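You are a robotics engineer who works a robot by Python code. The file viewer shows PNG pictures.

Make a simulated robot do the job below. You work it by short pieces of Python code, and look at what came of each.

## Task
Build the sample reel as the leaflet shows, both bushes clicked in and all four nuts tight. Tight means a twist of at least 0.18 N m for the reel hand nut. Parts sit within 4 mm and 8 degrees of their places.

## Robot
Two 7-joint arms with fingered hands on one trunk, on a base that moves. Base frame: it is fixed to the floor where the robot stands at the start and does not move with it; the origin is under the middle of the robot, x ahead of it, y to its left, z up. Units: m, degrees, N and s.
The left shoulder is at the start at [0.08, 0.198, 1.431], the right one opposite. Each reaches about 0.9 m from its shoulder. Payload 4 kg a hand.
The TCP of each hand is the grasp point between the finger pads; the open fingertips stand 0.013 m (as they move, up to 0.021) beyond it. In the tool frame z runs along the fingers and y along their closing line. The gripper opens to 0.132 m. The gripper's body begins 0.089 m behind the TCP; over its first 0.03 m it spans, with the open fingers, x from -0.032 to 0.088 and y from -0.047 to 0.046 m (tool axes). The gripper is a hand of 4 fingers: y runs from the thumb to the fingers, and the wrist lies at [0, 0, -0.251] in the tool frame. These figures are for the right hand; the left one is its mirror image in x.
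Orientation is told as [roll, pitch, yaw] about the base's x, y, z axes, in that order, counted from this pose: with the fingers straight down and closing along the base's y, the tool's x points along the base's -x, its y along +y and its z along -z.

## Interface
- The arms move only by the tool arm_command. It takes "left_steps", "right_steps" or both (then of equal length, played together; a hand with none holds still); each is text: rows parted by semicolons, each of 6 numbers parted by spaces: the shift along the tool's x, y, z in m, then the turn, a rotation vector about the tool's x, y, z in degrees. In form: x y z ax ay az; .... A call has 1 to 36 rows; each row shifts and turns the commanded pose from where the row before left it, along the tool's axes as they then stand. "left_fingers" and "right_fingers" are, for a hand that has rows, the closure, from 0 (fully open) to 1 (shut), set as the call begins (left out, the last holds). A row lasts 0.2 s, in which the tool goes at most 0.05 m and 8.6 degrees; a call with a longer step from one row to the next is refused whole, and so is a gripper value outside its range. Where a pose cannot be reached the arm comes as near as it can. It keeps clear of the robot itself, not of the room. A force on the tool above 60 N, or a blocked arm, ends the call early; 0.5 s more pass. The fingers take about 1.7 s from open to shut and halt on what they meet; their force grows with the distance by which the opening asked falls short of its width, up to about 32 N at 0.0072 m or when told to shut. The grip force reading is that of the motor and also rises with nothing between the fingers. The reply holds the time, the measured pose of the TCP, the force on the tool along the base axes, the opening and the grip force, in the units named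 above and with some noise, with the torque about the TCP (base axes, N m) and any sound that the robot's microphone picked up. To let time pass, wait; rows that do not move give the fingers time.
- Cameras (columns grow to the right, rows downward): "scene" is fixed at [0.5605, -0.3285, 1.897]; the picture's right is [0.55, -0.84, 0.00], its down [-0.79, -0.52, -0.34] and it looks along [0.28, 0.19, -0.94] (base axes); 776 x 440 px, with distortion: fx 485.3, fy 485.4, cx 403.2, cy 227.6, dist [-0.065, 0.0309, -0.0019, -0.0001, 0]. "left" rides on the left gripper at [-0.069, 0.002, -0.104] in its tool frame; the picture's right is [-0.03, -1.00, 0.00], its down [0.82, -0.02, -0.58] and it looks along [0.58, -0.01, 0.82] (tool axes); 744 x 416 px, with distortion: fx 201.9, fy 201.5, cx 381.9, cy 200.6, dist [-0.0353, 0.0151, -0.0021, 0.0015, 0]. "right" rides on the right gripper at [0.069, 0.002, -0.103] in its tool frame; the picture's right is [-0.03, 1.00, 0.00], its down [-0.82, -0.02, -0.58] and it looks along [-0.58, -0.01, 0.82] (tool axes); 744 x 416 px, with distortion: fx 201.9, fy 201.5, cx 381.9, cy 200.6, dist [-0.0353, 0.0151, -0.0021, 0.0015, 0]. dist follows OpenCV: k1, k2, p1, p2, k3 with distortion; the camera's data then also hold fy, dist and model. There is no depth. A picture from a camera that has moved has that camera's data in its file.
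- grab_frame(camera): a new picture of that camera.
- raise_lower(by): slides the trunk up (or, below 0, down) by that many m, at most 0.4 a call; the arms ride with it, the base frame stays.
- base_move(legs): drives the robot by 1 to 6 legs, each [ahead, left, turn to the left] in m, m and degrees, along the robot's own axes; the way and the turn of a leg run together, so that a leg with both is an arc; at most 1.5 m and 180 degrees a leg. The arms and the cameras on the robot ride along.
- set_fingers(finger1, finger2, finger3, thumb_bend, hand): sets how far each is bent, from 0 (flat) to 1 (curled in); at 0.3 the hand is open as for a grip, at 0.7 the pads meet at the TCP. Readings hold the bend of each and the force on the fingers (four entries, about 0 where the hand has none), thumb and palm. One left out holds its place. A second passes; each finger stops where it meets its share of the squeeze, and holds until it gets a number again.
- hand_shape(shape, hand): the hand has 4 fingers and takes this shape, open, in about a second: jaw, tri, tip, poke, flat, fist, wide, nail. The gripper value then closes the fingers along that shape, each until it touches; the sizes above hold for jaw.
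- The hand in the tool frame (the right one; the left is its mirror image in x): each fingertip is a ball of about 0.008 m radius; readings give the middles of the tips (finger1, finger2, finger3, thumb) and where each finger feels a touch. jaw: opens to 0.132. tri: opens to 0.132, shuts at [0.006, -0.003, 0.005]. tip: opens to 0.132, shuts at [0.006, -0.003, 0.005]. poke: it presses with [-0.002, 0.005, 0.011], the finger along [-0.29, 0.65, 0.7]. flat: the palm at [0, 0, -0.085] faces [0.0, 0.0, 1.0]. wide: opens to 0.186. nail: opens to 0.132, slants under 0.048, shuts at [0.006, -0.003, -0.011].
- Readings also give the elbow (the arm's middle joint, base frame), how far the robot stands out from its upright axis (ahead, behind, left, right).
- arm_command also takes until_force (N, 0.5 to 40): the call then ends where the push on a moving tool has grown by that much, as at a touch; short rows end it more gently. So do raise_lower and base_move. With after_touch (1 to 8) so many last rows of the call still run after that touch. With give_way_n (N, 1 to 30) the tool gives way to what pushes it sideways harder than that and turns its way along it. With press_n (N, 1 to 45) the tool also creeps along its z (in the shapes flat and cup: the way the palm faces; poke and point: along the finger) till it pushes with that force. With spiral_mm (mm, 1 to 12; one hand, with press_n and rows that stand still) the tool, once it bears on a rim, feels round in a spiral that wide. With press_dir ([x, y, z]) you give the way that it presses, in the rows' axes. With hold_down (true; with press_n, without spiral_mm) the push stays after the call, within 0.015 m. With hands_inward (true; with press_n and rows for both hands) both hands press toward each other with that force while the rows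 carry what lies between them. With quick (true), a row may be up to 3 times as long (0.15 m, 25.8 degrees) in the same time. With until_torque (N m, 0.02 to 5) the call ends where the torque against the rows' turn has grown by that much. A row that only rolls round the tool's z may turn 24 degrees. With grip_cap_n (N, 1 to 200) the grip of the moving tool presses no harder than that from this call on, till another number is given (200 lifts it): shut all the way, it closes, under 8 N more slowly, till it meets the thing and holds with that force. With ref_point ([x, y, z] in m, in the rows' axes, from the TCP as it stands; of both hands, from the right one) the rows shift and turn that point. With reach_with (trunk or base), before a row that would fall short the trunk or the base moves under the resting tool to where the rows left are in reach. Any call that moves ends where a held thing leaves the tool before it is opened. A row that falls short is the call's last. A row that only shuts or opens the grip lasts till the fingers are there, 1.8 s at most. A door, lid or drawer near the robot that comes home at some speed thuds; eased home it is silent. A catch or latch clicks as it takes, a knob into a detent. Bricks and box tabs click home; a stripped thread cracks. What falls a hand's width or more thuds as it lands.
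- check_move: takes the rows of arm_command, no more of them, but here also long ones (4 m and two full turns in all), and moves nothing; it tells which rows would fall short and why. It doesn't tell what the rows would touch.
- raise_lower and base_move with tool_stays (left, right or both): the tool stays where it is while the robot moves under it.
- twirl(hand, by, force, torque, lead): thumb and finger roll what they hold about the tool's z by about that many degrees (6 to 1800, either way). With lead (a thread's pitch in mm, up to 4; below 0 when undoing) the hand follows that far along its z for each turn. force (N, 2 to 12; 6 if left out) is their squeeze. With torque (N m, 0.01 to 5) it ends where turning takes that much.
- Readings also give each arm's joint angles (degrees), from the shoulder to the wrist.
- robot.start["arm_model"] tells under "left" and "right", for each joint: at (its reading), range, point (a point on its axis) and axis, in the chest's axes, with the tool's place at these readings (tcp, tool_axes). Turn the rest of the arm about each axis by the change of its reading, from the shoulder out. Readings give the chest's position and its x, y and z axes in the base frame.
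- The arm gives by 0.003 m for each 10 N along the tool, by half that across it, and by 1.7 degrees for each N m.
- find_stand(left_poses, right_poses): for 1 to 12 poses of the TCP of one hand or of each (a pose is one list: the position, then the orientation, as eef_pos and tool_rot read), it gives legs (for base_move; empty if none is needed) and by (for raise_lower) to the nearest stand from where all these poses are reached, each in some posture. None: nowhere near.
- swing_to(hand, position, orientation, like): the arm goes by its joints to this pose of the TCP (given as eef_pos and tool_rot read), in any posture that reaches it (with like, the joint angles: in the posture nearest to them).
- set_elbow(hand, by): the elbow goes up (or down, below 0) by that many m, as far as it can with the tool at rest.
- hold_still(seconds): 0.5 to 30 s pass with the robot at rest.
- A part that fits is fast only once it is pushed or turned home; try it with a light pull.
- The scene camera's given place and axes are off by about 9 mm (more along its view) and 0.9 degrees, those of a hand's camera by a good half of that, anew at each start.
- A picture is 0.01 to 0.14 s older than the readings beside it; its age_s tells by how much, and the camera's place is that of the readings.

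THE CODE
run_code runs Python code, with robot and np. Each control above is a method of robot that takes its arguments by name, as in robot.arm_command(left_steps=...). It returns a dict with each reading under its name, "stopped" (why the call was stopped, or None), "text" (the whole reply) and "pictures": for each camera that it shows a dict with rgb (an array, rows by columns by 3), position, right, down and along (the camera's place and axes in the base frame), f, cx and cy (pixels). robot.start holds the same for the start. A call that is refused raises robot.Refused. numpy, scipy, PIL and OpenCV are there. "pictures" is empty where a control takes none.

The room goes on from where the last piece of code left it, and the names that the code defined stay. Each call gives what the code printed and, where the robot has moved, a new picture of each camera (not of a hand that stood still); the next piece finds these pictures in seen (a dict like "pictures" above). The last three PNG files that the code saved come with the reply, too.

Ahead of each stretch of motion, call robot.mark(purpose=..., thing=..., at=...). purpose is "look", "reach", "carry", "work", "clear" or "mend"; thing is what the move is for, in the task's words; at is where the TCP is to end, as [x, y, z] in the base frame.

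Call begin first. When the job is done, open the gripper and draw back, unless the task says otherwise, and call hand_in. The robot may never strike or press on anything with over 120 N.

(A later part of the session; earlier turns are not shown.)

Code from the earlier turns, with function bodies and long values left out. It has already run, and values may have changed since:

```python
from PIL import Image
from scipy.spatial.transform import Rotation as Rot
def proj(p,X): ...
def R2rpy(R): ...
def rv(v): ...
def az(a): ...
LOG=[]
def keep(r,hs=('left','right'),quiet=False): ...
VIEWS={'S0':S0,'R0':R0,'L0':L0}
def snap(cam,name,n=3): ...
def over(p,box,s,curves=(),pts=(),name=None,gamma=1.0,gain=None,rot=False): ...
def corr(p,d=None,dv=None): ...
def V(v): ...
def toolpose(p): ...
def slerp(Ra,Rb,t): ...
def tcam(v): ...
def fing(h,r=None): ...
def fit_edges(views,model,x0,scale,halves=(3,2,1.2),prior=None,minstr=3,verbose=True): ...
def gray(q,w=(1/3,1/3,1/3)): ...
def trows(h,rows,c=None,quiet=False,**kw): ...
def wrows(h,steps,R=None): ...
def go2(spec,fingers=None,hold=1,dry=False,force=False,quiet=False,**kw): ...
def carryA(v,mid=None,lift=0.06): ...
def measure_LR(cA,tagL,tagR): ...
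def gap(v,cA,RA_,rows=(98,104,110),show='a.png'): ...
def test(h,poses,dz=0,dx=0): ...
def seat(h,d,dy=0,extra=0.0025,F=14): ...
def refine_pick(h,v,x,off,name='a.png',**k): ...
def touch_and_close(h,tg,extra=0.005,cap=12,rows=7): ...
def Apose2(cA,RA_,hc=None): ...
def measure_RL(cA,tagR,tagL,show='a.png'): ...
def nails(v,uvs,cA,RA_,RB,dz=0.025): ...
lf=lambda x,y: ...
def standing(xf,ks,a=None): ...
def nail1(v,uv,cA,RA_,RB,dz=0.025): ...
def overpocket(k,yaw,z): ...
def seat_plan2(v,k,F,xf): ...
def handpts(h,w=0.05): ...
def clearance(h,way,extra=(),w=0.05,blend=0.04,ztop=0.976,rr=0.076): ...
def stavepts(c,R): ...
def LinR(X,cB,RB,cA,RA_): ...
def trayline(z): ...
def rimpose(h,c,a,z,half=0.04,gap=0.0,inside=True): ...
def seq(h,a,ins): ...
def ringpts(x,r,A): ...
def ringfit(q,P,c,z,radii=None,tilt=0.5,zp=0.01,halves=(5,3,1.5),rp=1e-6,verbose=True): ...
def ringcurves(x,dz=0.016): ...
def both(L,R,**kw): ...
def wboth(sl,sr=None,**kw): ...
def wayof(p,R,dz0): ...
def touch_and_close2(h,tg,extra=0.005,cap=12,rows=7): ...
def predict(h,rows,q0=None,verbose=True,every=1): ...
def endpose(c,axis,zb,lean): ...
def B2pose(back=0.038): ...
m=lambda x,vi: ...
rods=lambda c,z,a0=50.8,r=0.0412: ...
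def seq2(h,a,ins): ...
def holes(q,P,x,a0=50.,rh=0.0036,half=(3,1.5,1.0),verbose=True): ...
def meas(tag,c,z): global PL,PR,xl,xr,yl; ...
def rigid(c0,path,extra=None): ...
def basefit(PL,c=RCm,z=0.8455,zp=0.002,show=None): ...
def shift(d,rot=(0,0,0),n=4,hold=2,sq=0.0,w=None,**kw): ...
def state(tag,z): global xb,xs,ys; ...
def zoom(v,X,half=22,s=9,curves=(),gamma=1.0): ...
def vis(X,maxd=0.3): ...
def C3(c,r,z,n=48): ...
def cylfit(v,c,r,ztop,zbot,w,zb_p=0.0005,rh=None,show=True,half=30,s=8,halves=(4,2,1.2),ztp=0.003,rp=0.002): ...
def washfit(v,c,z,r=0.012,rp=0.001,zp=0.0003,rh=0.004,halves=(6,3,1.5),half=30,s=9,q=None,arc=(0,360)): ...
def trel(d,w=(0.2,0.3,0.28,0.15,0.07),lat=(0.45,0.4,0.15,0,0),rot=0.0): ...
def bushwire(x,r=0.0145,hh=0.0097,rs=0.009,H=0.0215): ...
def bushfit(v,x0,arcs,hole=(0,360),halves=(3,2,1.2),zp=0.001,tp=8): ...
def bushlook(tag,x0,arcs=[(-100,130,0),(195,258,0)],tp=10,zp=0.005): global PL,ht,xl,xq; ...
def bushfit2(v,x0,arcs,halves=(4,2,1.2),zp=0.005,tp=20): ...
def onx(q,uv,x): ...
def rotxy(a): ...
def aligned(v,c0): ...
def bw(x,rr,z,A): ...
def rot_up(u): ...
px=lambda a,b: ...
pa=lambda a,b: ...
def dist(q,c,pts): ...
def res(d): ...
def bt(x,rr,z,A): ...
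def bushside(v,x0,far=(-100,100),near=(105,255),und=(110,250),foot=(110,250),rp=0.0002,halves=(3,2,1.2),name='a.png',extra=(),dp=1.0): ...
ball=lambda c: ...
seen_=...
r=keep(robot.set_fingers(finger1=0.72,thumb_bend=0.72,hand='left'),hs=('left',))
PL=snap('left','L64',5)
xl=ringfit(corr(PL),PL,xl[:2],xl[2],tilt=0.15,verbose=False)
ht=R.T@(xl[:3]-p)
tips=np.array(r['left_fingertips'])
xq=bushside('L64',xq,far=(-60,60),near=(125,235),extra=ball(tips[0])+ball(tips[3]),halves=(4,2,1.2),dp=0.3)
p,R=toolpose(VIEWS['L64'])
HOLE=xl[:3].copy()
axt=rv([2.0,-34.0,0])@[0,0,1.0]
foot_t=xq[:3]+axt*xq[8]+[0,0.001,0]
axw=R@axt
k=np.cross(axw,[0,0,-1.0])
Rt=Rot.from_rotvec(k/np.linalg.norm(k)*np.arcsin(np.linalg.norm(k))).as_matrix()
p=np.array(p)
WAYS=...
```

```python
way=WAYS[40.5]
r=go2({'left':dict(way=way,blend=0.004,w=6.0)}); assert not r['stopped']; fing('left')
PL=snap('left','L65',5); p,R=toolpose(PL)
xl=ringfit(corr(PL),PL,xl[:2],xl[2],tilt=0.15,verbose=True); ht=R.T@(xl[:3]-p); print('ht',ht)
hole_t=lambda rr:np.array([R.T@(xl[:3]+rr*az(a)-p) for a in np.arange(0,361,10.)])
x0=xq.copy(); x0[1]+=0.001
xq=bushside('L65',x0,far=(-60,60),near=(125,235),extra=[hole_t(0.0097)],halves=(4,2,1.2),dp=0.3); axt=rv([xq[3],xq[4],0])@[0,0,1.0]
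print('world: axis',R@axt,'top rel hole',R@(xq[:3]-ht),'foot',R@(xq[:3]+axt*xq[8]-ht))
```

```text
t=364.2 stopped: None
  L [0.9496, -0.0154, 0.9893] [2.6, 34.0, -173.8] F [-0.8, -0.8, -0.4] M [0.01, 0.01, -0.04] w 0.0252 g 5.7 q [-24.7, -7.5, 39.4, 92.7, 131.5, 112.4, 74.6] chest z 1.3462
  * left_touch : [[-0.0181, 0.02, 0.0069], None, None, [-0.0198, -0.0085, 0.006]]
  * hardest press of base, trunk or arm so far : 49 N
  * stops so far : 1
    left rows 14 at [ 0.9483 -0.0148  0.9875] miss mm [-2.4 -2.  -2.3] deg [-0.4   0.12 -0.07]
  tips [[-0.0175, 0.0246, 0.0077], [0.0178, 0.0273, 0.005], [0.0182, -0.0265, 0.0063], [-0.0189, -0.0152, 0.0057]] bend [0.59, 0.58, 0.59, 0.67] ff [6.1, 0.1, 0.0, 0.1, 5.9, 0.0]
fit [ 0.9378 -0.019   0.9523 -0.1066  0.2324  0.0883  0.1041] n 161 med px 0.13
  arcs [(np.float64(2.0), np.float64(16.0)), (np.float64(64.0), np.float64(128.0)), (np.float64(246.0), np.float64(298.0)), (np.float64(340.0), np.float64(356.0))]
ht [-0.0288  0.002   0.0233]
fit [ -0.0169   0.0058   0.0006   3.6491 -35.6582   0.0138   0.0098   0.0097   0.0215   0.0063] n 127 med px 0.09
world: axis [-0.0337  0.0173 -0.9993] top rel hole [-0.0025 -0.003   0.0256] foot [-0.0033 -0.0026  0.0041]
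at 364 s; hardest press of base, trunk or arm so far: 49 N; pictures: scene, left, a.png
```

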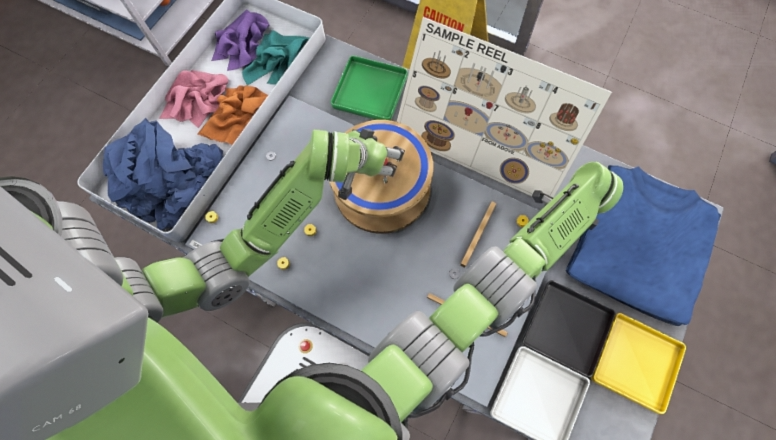

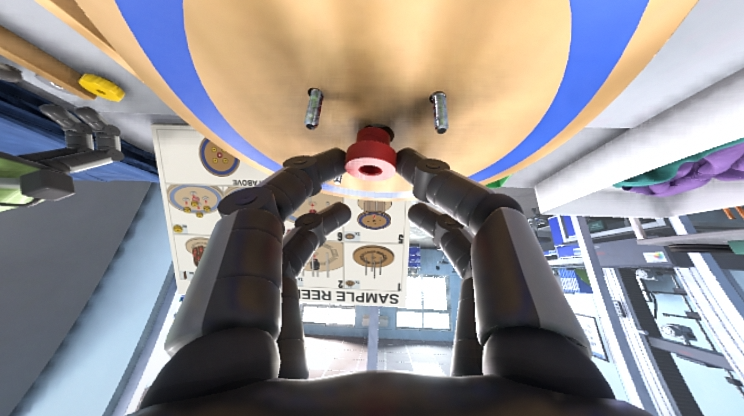

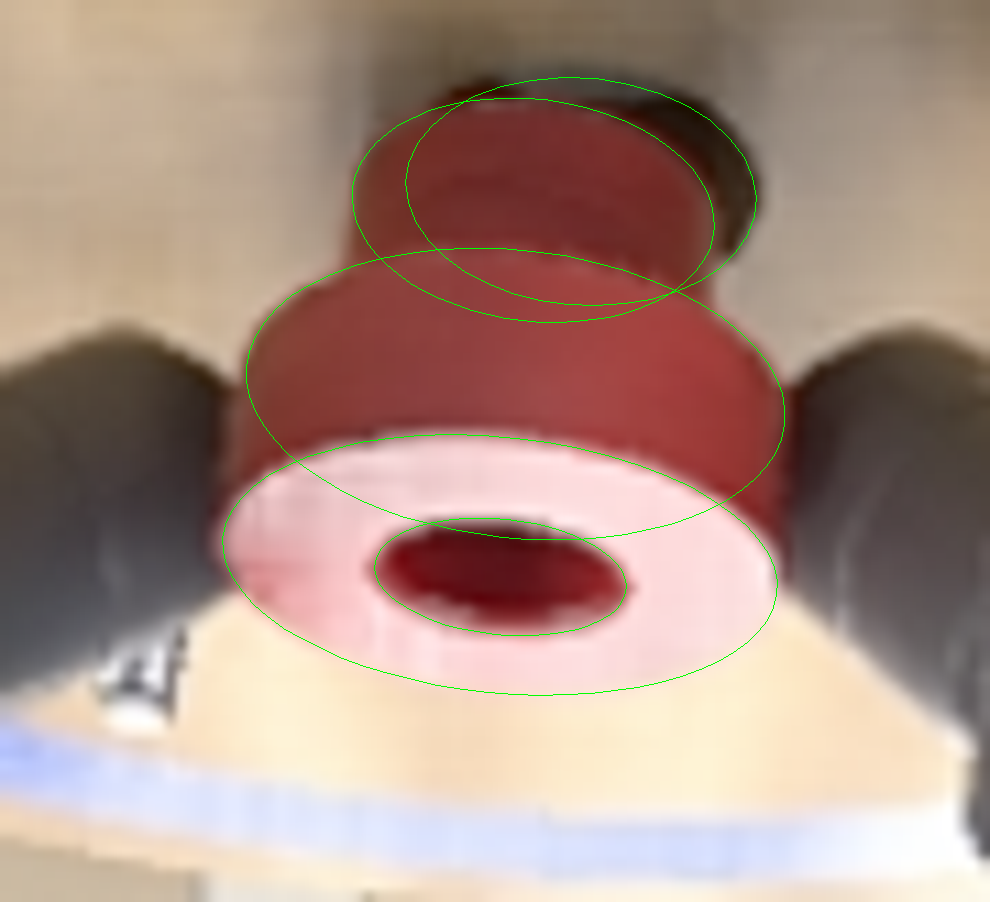

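```python
def bushnow(tag,x0=None):
    global PL,p,R,xl,ht,xq,axt
    PL=snap('left',tag,5); p,R=toolpose(PL)
    xl=ringfit(corr(PL),PL,xl[:2],xl[2],tilt=0.15,verbose=False); ht=R.T@(xl[:3]-p)
    hole_t=lambda rr:np.array([R.T@(xl[:3]+rr*az(a)-p) for a in np.arange(0,361,10.)])
    xq=bushside(tag,xq if x0 is None else x0,far=(-60,60),near=(125,235),extra=[hole_t(0.0099)],halves=(3,2,1.2),dp=0.3); axt=rv([xq[3],xq[4],0])@[0,0,1.0]
    print('world: axis',R@axt,'top rel hole',R@(xq[:3]-ht),'foot',R@(xq[:3]+axt*xq[8]-ht))
    u=proj(tcam(tag),xq[:3]); over(tcam(tag),(u[0]-45,u[1]-52,u[0]+45,u[1]+30),11,name='b.png',gamma=0.55)
d=np.array([0.0029,0.0026,-0.0026])
r=trows('left',wrows('left',[d*[0.5,0.5,0.3],d*[0.35,0.35,0.4],d*[0.15,0.15,0.3],d*0],R)); assert not r['stopped']; fing('left')
xq[5]=0.0140
bushnow('L66')
```

```text
t=365.1 stopped: None
  L [0.951, -0.0141, 0.9865] [2.6, 34.0, -174.0] F [0.1, 0.3, 0.6] M [-0.02, 0.01, 0.01] w 0.0252 g 5.7 q [-24.3, -7.2, 39.0, 92.3, 132.1, 111.7, 74.5] chest z 1.3462
  * left_touch : [[-0.018, 0.0199, 0.0066], None, None, [-0.0195, -0.009, 0.0058]]
  * hardest press of base, trunk or arm so far : 49 N
  * stops so far : 1
  tips [[-0.0175, 0.0246, 0.0077], [0.0178, 0.0273, 0.005], [0.0182, -0.0265, 0.0063], [-0.0189, -0.0152, 0.0057]] bend [0.59, 0.58, 0.59, 0.67] ff [6.1, 0.0, 0.0, 0.0, 5.8, 0.0]
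fit [ -0.0165   0.0058   0.0012   3.5897 -35.5666   0.0139   0.0098   0.0096   0.0217   0.0063] n 127 med px 0.09
world: axis [-0.0304  0.0179 -0.9994] top rel hole [ 0.0001 -0.001   0.0234] foot [-0.0005 -0.0006  0.0017]
at 365 s; hardest press of base, trunk or arm so far: 49 N; pictures: scene, a.png, b.png
```

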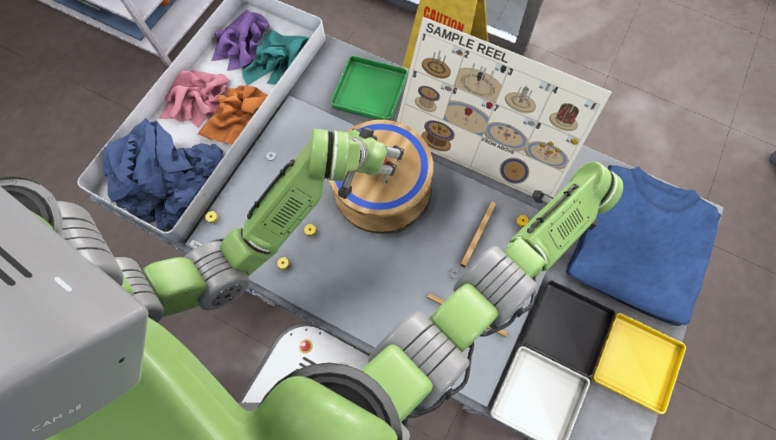

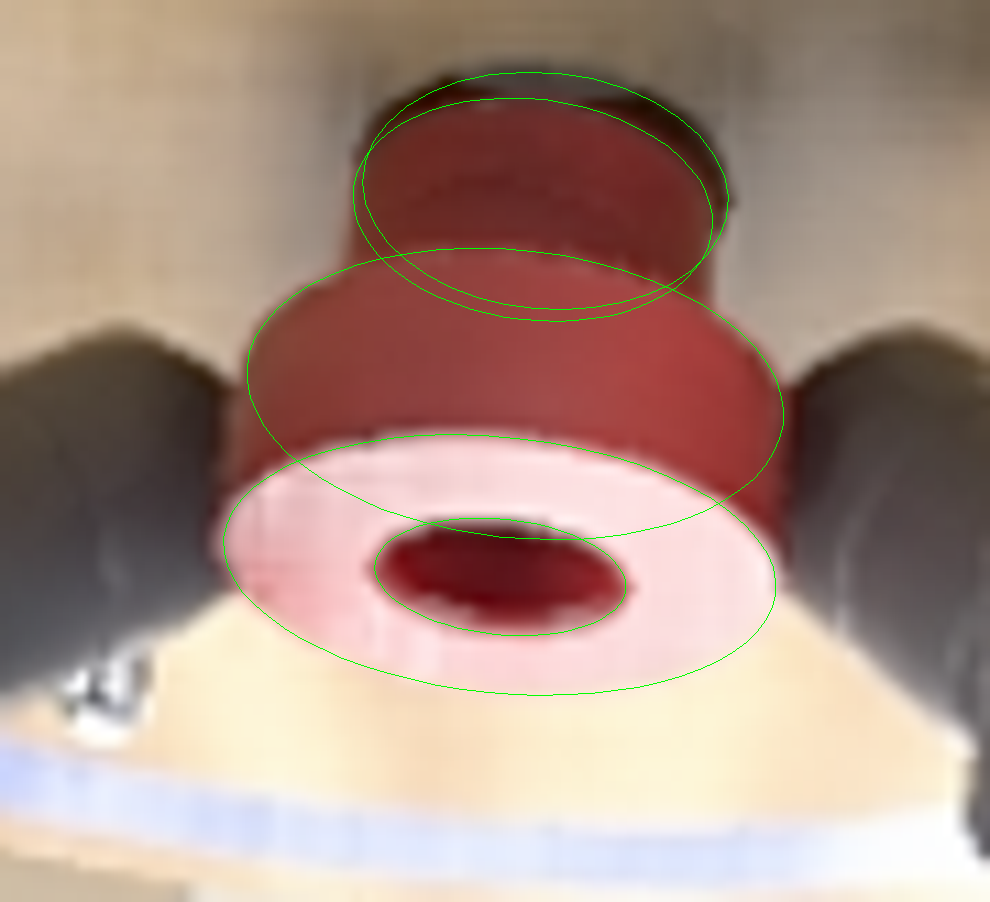

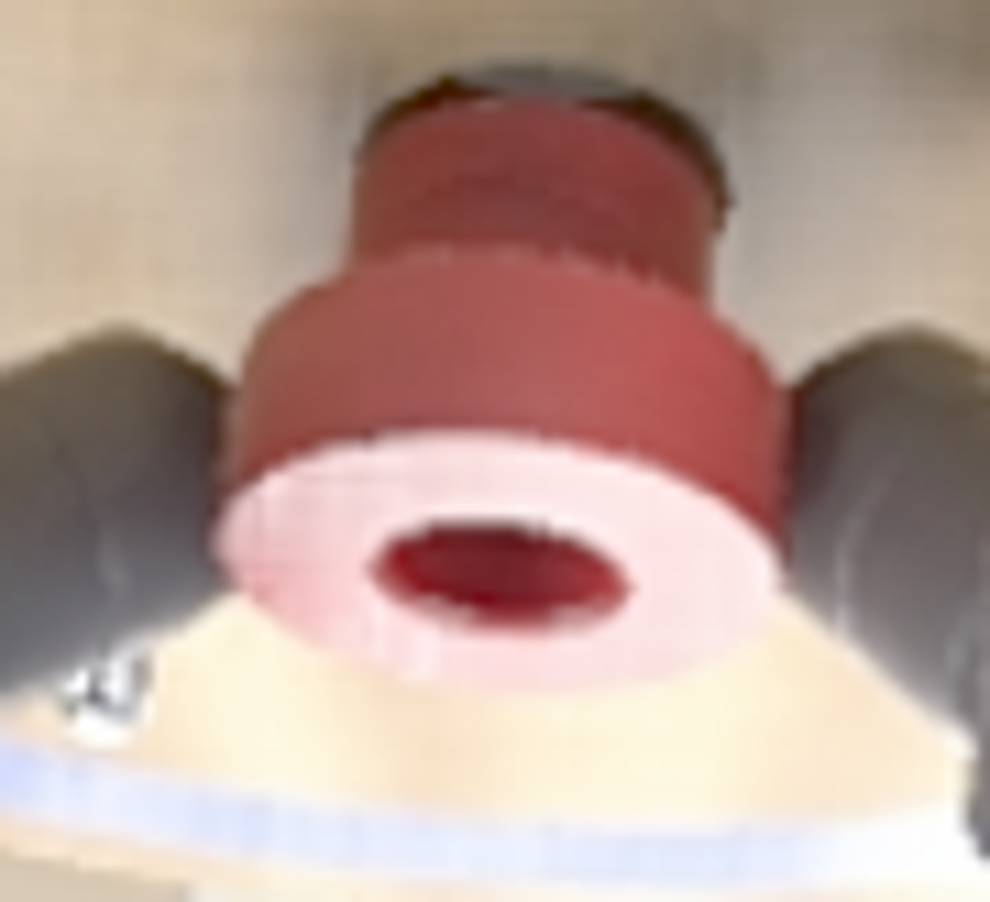

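```python
robot.mark(purpose="carry",thing="red bush",at=[0.951,-0.0136,0.975])
steps=[[0.0002,0.0004,-0.0006],[0,0.0001,-0.0010],[0,0,-0.0010],[0,0,-0.0010],[0,0,-0.0010],[0,0,-0.0008],[0,0,0]]
r=trows('left',wrows('left',steps,R),until_force=2.0); fing('left'); print(r['text'][-300:])
bushnow('L67')
```

```text
t=366.4 stopped: stopped in row 4 (left hand): the force on the tool changed by as much as was asked; the commanded pose now lies on the row's line, as far along as the tool got
  L [0.952, -0.0127, 0.9864] [2.4, 33.9, -173.8] F [0.5, -0.6, 0.6] M [-0.05, 0.03, -0.02] w 0.0251 g 6.1 q [-24.2, -7.1, 38.9, 92.2, 132.0, 111.7, 74.7] chest z 1.3462
  * left_touch : [[-0.0184, 0.0199, 0.0071], None, None, [-0.0204, -0.0088, 0.006]]
  * hardest press of base, trunk or arm so far : 49 N
  * stops so far : 1
  * stopped in row 4 (left hand) : the force on the tool changed by as much as was asked; the commanded pose now lies on the row's line, as far along as the tool got
  tips [[-0.0178, 0.0259, 0.0082], [0.0178, 0.0273, 0.005], [0.0182, -0.0265, 0.0063], [-0.0192, -0.0136, 0.0058]] bend [0.59, 0.58, 0.59, 0.67] ff [6.3, 0.0, 0.1, 0.0, 5.7, 0.0]
.9962, 0.0869, -0.0028], [-0.0869, 0.9962, 0.001], [0.0029, -0.0007, 1.0]]
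hardest press of base, trunk or arm so far: 49 N
stops so far: 1
stopped in row 4 (left hand): the force on the tool changed by as much as was asked; the commanded pose now lies on the row's line, as far along as the tool got
fit [ -0.0167   0.006    0.0007   3.307  -34.488    0.0139   0.0099   0.0096   0.0217   0.0064] n 127 med px 0.09
world: axis [-0.0122  0.0156 -0.9998] top rel hole [ 0.0011 -0.0007  0.0229] foot [ 0.0009 -0.0003  0.0012]
at 366 s; hardest press of base, trunk or arm so far: 49 N; pictures: scene, a.png, b.png
```

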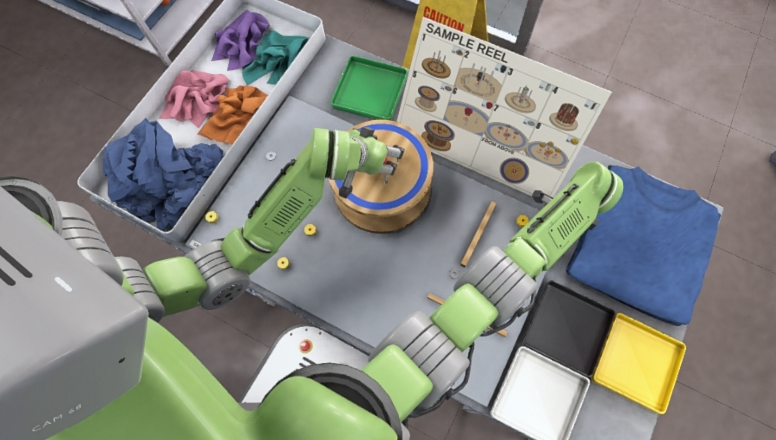

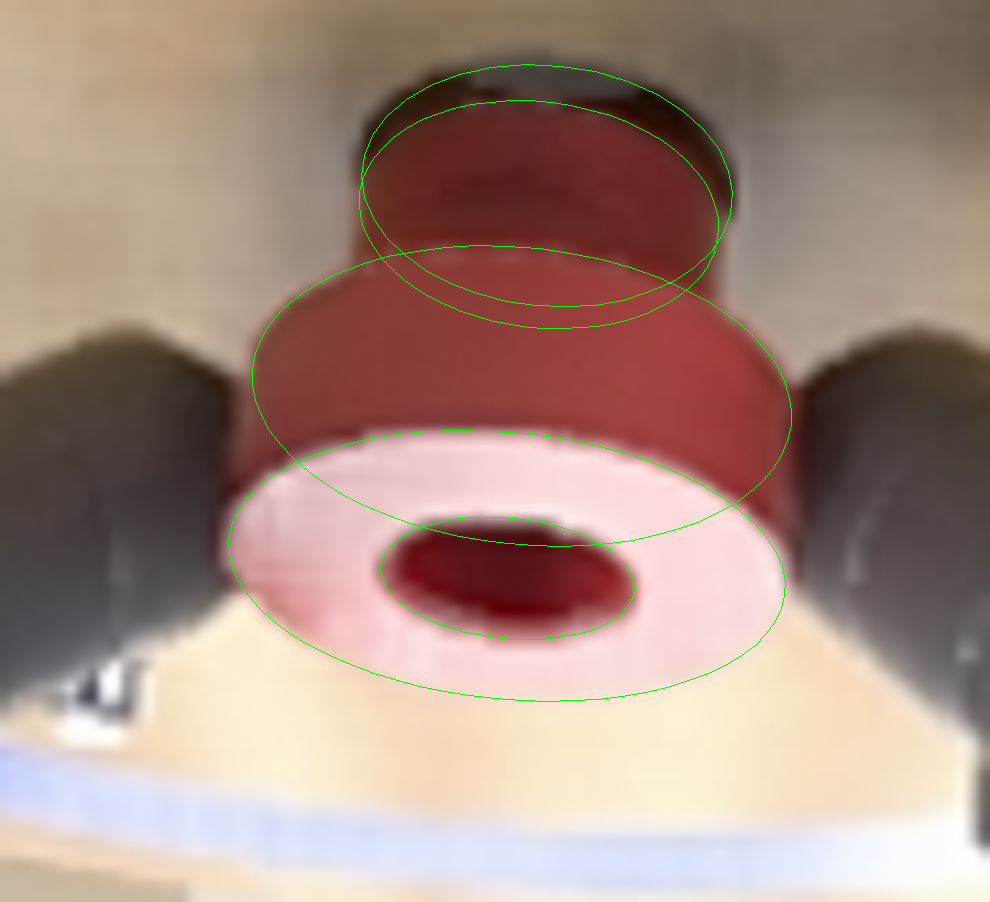

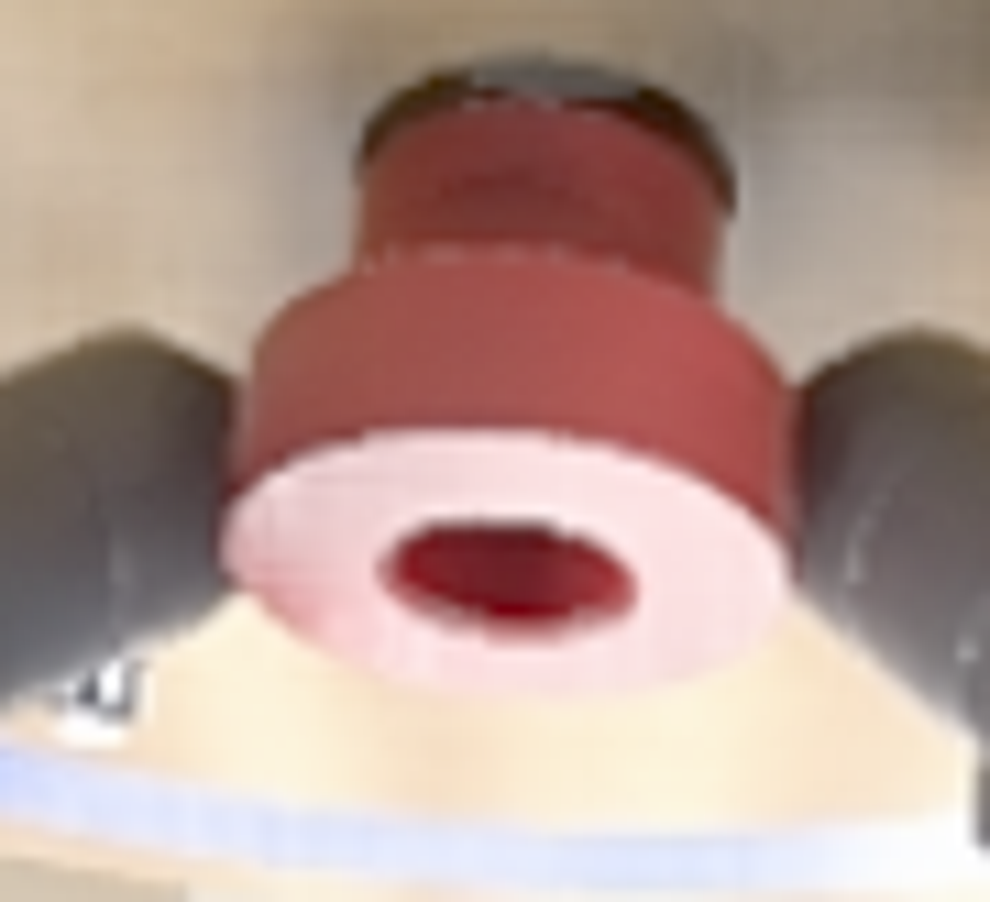

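```python
u=az(186.2)*0.0022+[0,0.0002,0]
steps=[u*0.6+[0,0,0.0005],u*0.4,[0,0,-0.0004],[0,0,-0.0008],[0,0,-0.0010],[0,0,-0.0010],[0,0,-0.0010],[0,0,-0.0010],[0,0,0]]
r=trows('left',wrows('left',steps,R),until_force=2.5); fing('left')
bushnow('L68')
```

```text
t=368.2 stopped: stopped in row 7 (left hand): the force on the tool changed by as much as was asked; the commanded pose now lies on the row's line, as far along as the tool got
  L [0.9504, -0.0136, 0.9845] [2.4, 33.9, -173.8] F [0.3, 0.6, 0.0] M [0.01, -0.03, -0.03] w 0.0245 g 5.5 q [-24.4, -7.5, 38.8, 92.6, 132.0, 111.6, 74.8] chest z 1.3461
  * left_touch : [[-0.0199, 0.0203, 0.0062], None, None, [-0.0206, -0.009, 0.0058]]
  * hardest press of base, trunk or arm so far : 49 N
  * stops so far : 1
  * stopped in row 7 (left hand) : the force on the tool changed by as much as was asked; the commanded pose now lies on the row's line, as far along as the tool got
  tips [[-0.0186, 0.0246, 0.0075], [0.0178, 0.0273, 0.005], [0.0182, -0.0265, 0.0063], [-0.0192, -0.0136, 0.0058]] bend [0.59, 0.58, 0.59, 0.68] ff [5.7, 0.0, 0.1, 0.1, 5.6, 0.1]
fit [ -0.0174   0.0061  -0.0004   2.7903 -29.9454   0.0139   0.0099   0.0096   0.0206   0.0064] n 125 med px 0.10
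world: axis [ 0.0662  0.0149 -0.9977] top rel hole [-0.0028 -0.0008  0.0216] foot [-0.0014 -0.0005  0.0011]
at 368 s; hardest press of base, trunk or arm so far: 49 N; pictures: scene, a.png, b.png
```

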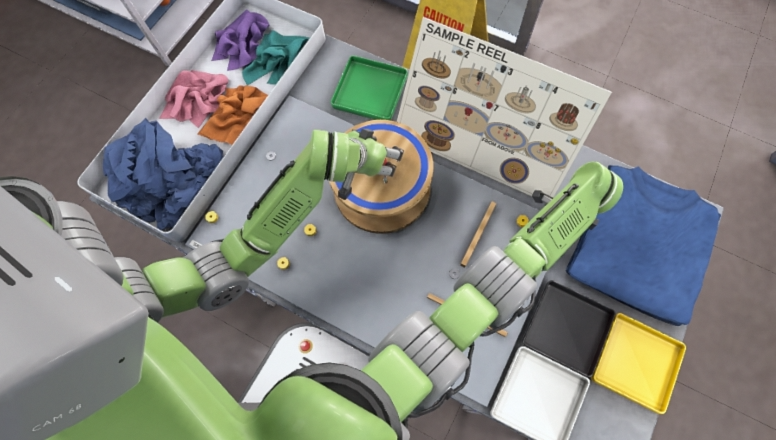

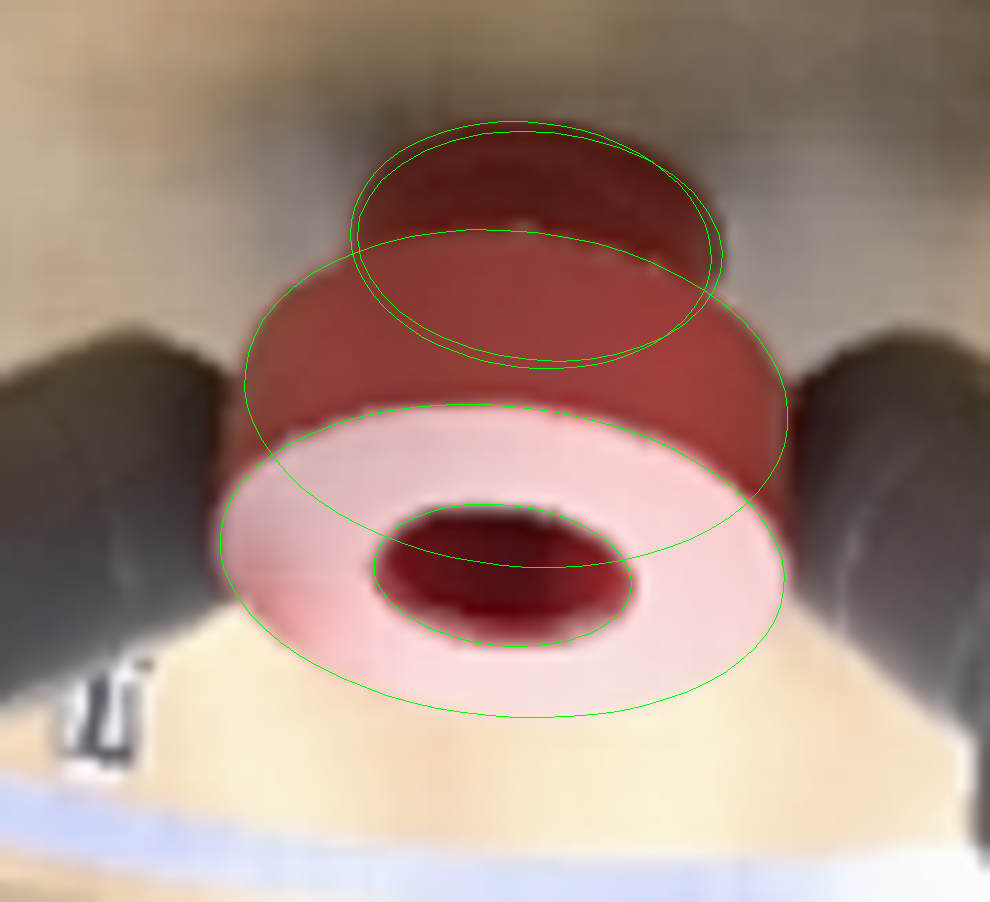

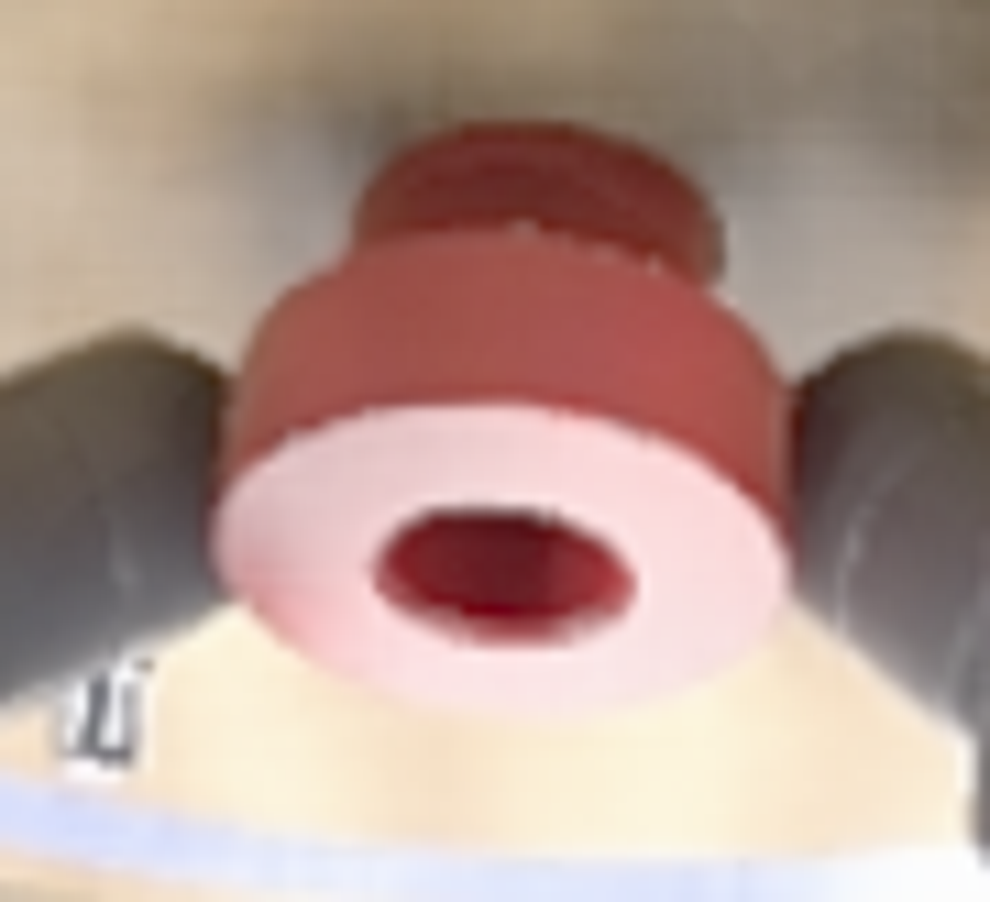

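```python
u=az(186.2)*0.0013+[0,0.0003,0]
steps=[u*0.3+[0,0,0.0004],u*0.7,[0,0,0],[0,0,-0.0005],[0,0,-0.0008],[0,0,-0.0008],[0,0,-0.0008],[0,0,-0.0008],[0,0,0]]
r=trows('left',wrows('left',steps,R),until_force=2.0); fing('left')
bushnow('L69')
```

```text
t=370.0 stopped: stopped in row 6 (left hand): the force on the tool changed by as much as was asked; the commanded pose now lies on the row's line, as far along as the tool got
  L [0.9491, -0.0137, 0.9857] [2.4, 33.9, -173.8] F [0.1, -1.2, -0.2] M [0.0, 0.0, 0.03] w 0.0245 g 5.5 q [-24.4, -7.8, 39.0, 92.9, 131.8, 111.9, 74.7] chest z 1.3461
  * left_touch : [[-0.0185, 0.0201, 0.0074], None, None, [-0.021, -0.0073, 0.0066]]
  * hardest press of base, trunk or arm so far : 49 N
  * stops so far : 1
  * stopped in row 6 (left hand) : the force on the tool changed by as much as was asked; the commanded pose now lies on the row's line, as far along as the tool got
  tips [[-0.0174, 0.026, 0.0086], [0.0178, 0.0273, 0.005], [0.0182, -0.0265, 0.0063], [-0.0192, -0.0136, 0.0058]] bend [0.59, 0.58, 0.59, 0.68] ff [5.9, 0.1, 0.1, 0.0, 5.6, 0.0]
fit [ -0.0179   0.0062  -0.001    3.0493 -26.9907   0.0139   0.0098   0.0098   0.0204   0.0064] n 127 med px 0.13
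world: axis [ 0.1179  0.0242 -0.9927] top rel hole [-0.0052 -0.0011  0.0226] foot [-0.0028 -0.0006  0.0024]
at 370 s; hardest press of base, trunk or arm so far: 49 N; pictures: scene, a.png, b.png
```

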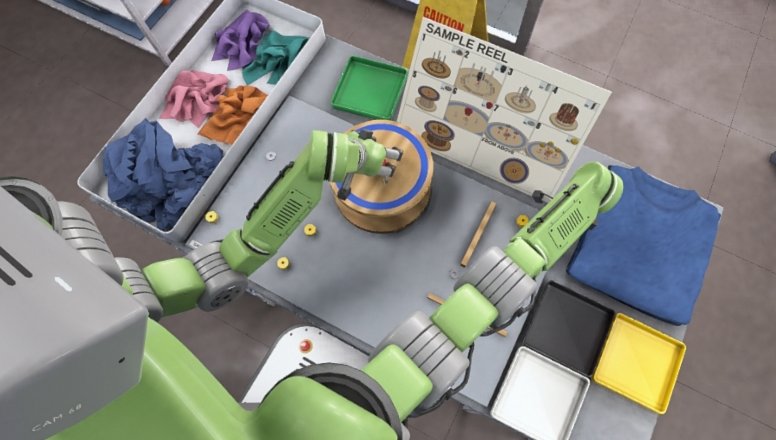

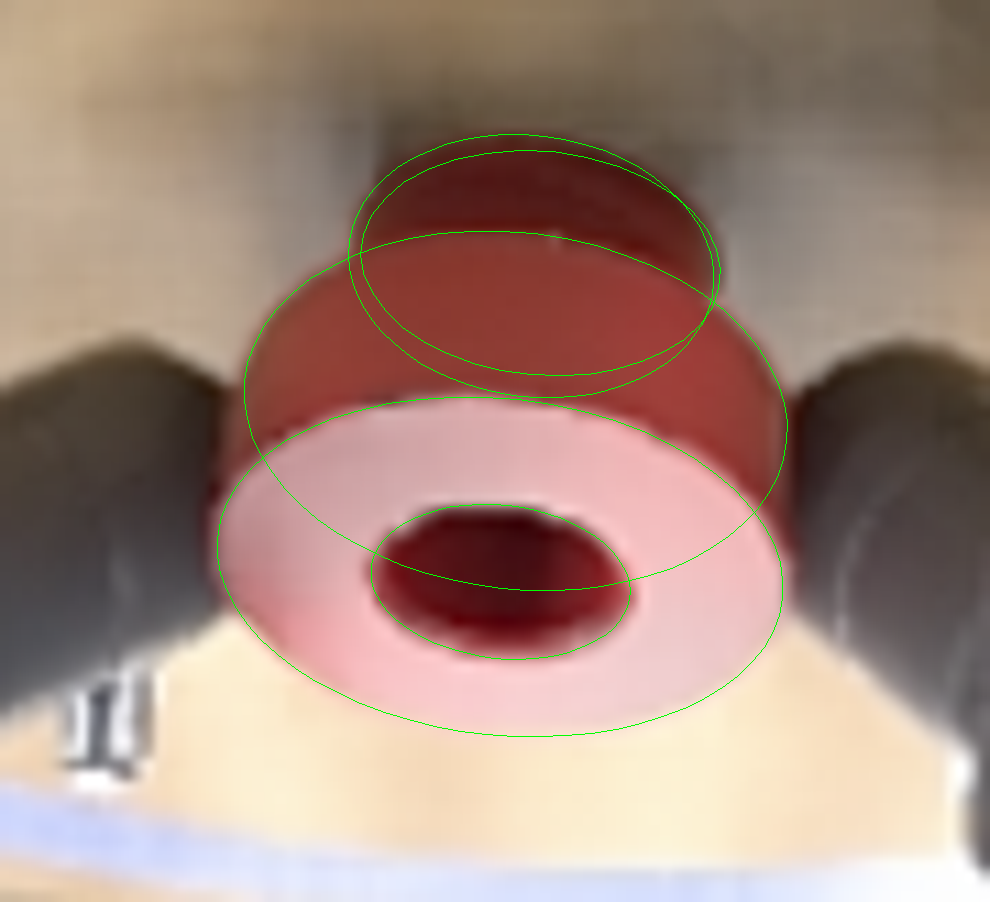

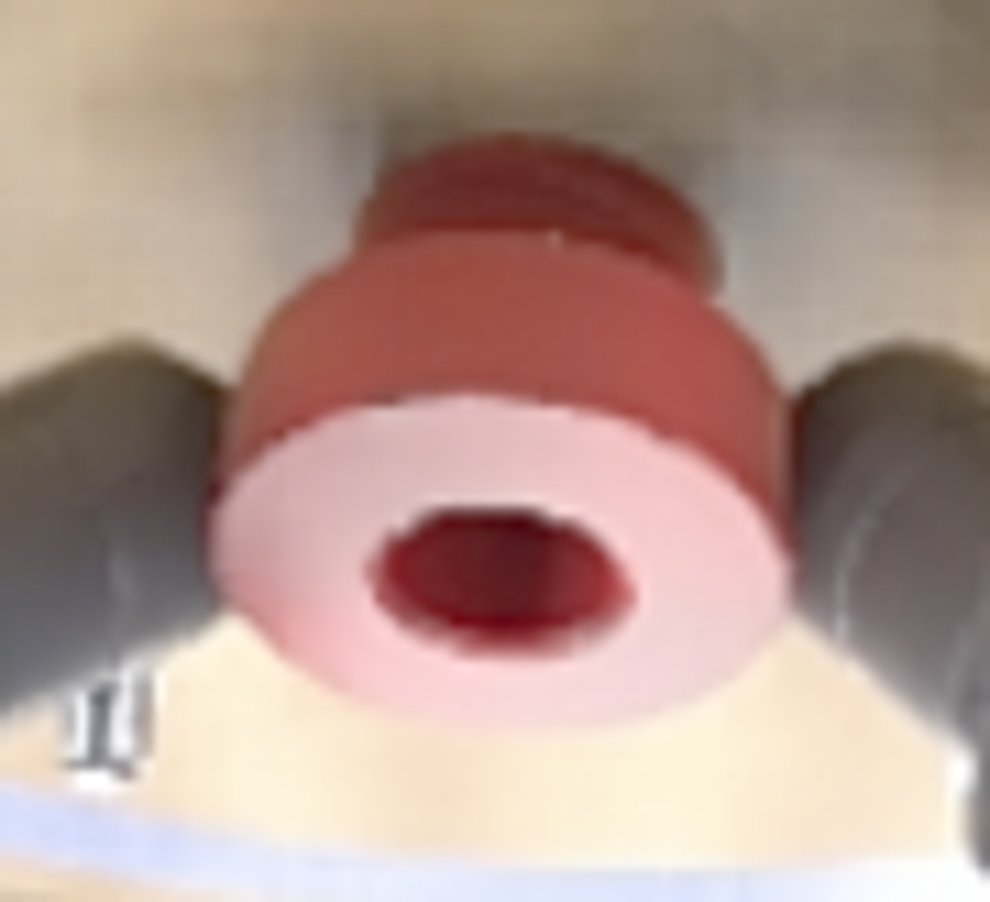

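```python
u=az(96.2)*0.0009+az(6.2)*0.0003
steps=[u*0.5+[0,0,0.0002],u*0.5,[0,0,-0.0005],[0,0,-0.0010],[0,0,-0.0010],[0,0,-0.0010],[0,0,0],[0,0,0],[0,0,0]]
r=trows('left',wrows('left',steps,R)); fing('left')
bushnow('L70')
```

```text
t=371.9 stopped: None
  L [0.9495, -0.0128, 0.9835] [2.5, 34.0, -173.7] F [-1.0, -0.6, 4.5] M [0.0, 0.07, 0.01] w 0.0247 g 6.3 q [-24.2, -7.7, 38.7, 92.8, 132.2, 111.3, 74.9] chest z 1.3462
  * left_mean force : [0.16, -0.46, 4.26]
  * left_touch : [[-0.0198, 0.0205, 0.007], None, None, [-0.0199, -0.0084, 0.0062]]
  * hardest press of base, trunk or arm so far : 49 N
  * stops so far : 1
  tips [[-0.0174, 0.026, 0.0086], [0.0178, 0.0273, 0.005], [0.0182, -0.0265, 0.0063], [-0.0189, -0.0131, 0.0063]] bend [0.58, 0.58, 0.59, 0.68] ff [6.6, 0.1, 0.0, 0.0, 6.2, 0.0]
fit [ -0.0176   0.0074  -0.0023   5.8146 -27.2914   0.0139   0.0098   0.0099   0.0202   0.0064] n 127 med px 0.10
world: axis [ 0.1079  0.0696 -0.9917] top rel hole [-0.0046 -0.0012  0.0224] foot [-0.0025  0.0002  0.0025]
at 372 s; hardest press of base, trunk or arm so far: 49 N; pictures: scene, a.png, b.png
```

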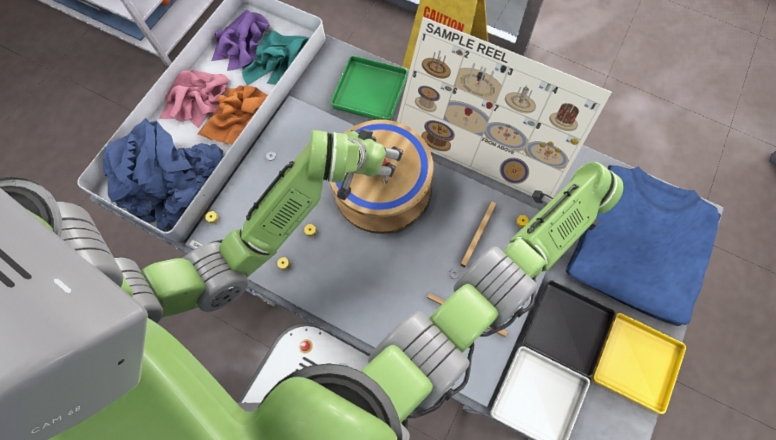

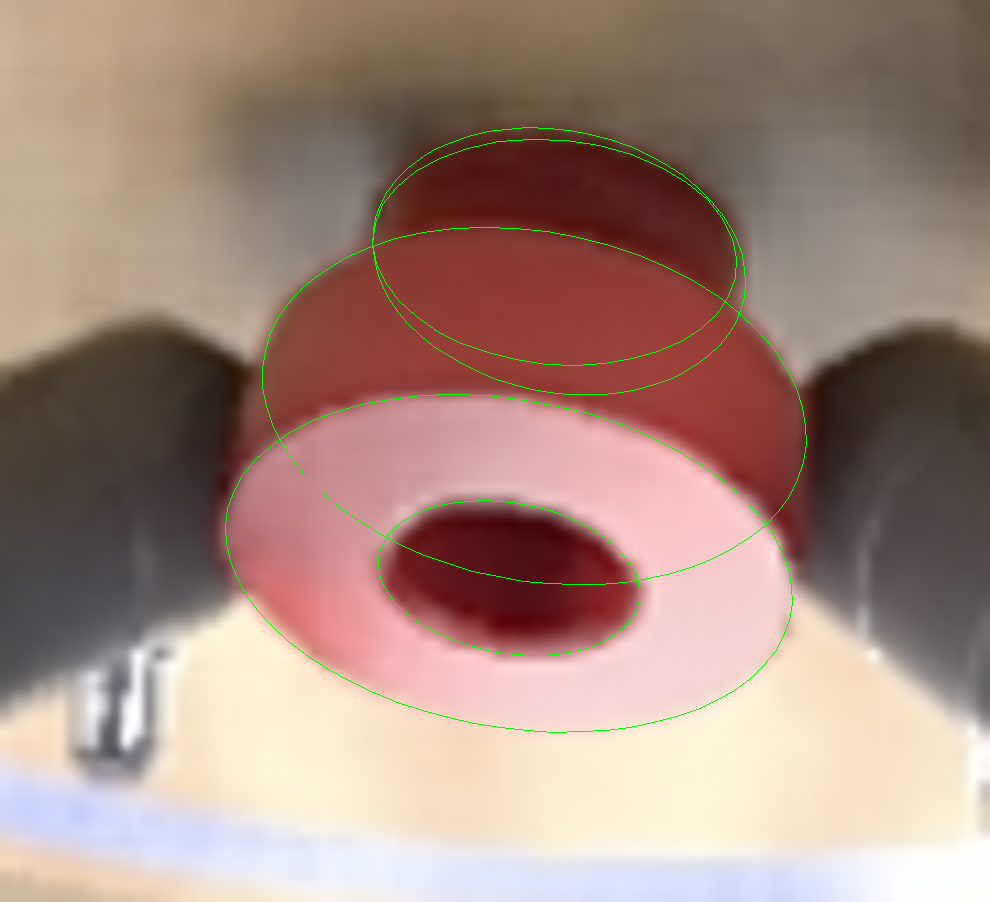

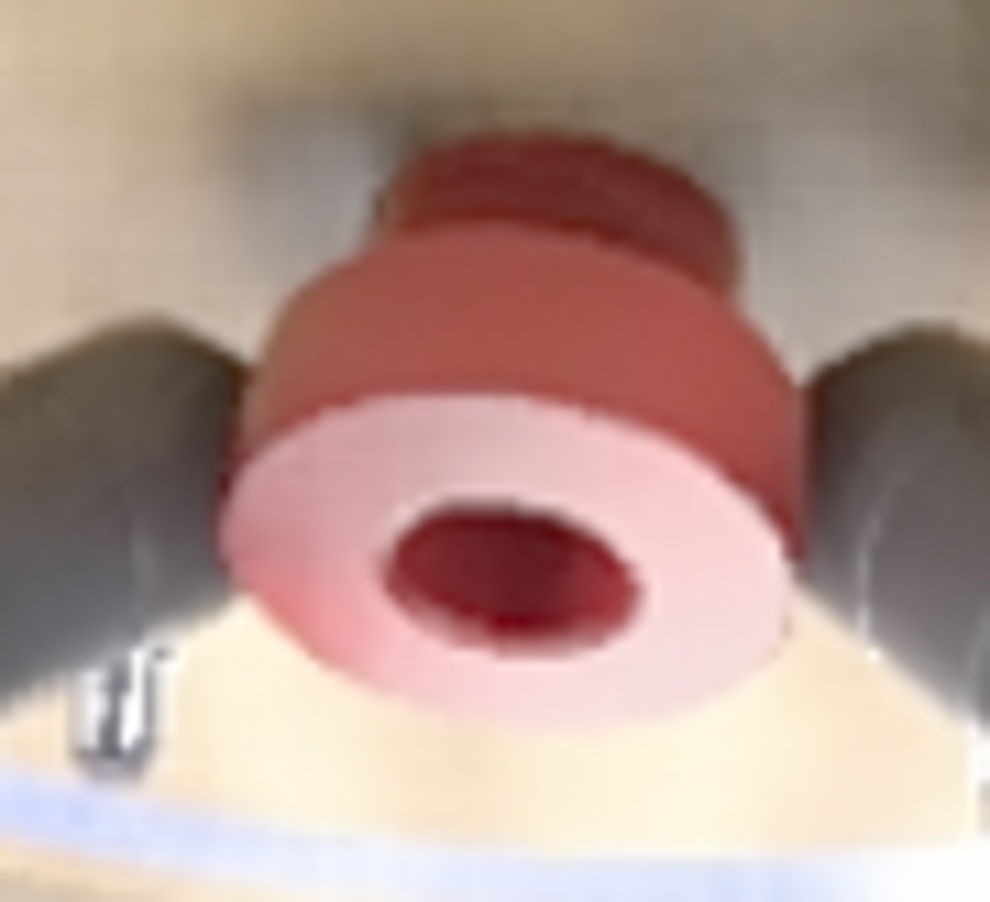

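```python
ims=[]
for v in('L66','L67','L68','L69','L70'):
    q=V(v); P=VIEWS[v]; x=ringfit(q,P,xl[:2],xl[2],tilt=0.15,verbose=False)
    if v in('L66','L67'):
        g=gray(P,(0.4,0.5,0.1)); A_=np.r_[186+np.arange(-85,-25,4.)],np.r_[186+np.arange(25,80,4.)]
        m=lambda y,vi:[(np.array([np.r_[y[:2],x[2]]+y[2]*az(a) for a in A]),0) for A in A_]
        y=fit_edges([(q,g)],m,np.r_[x[:2],0.0102],[.001]*3,halves=(1.5,1.0),prior=[.002,.002,.001]); print(v,'hole rel ring',(y[:2]-x[:2])*1000,y[2])
    u=proj(q,x[:3]); 
    im=over(q,(u[0]-24,u[1]-16,u[0]+24,u[1]+14),13,[C3(x,0.0101,x[2],60)],gamma=0.8,gain=(10,170)); im2=over(q,(u[0]-24,u[1]-16,u[0]+24,u[1]+14),13,gamma=0.8,gain=(10,170)); ims.append(np.hstack([np.array(im),np.array(im2)]))
Image.fromarray(np.vstack([i[:390,:1248] for i in ims[:2]])).save('a.png'); Image.fromarray(np.vstack([i[:390,:1248] for i in ims[2:]])).save('b.png')
```

```text
fit [ 0.9396 -0.0197  0.0103] n 32 med px 0.07
L66 hole rel ring [-0.2807 -0.2819] 0.010265948344123615
fit [ 0.9376 -0.0208  0.0102] n 32 med px 0.06
L67 hole rel ring [-0.2886 -0.1829] 0.010212596808352892
at 372 s; hardest press of base, trunk or arm so far: 49 N; pictures: a.png, b.png
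```

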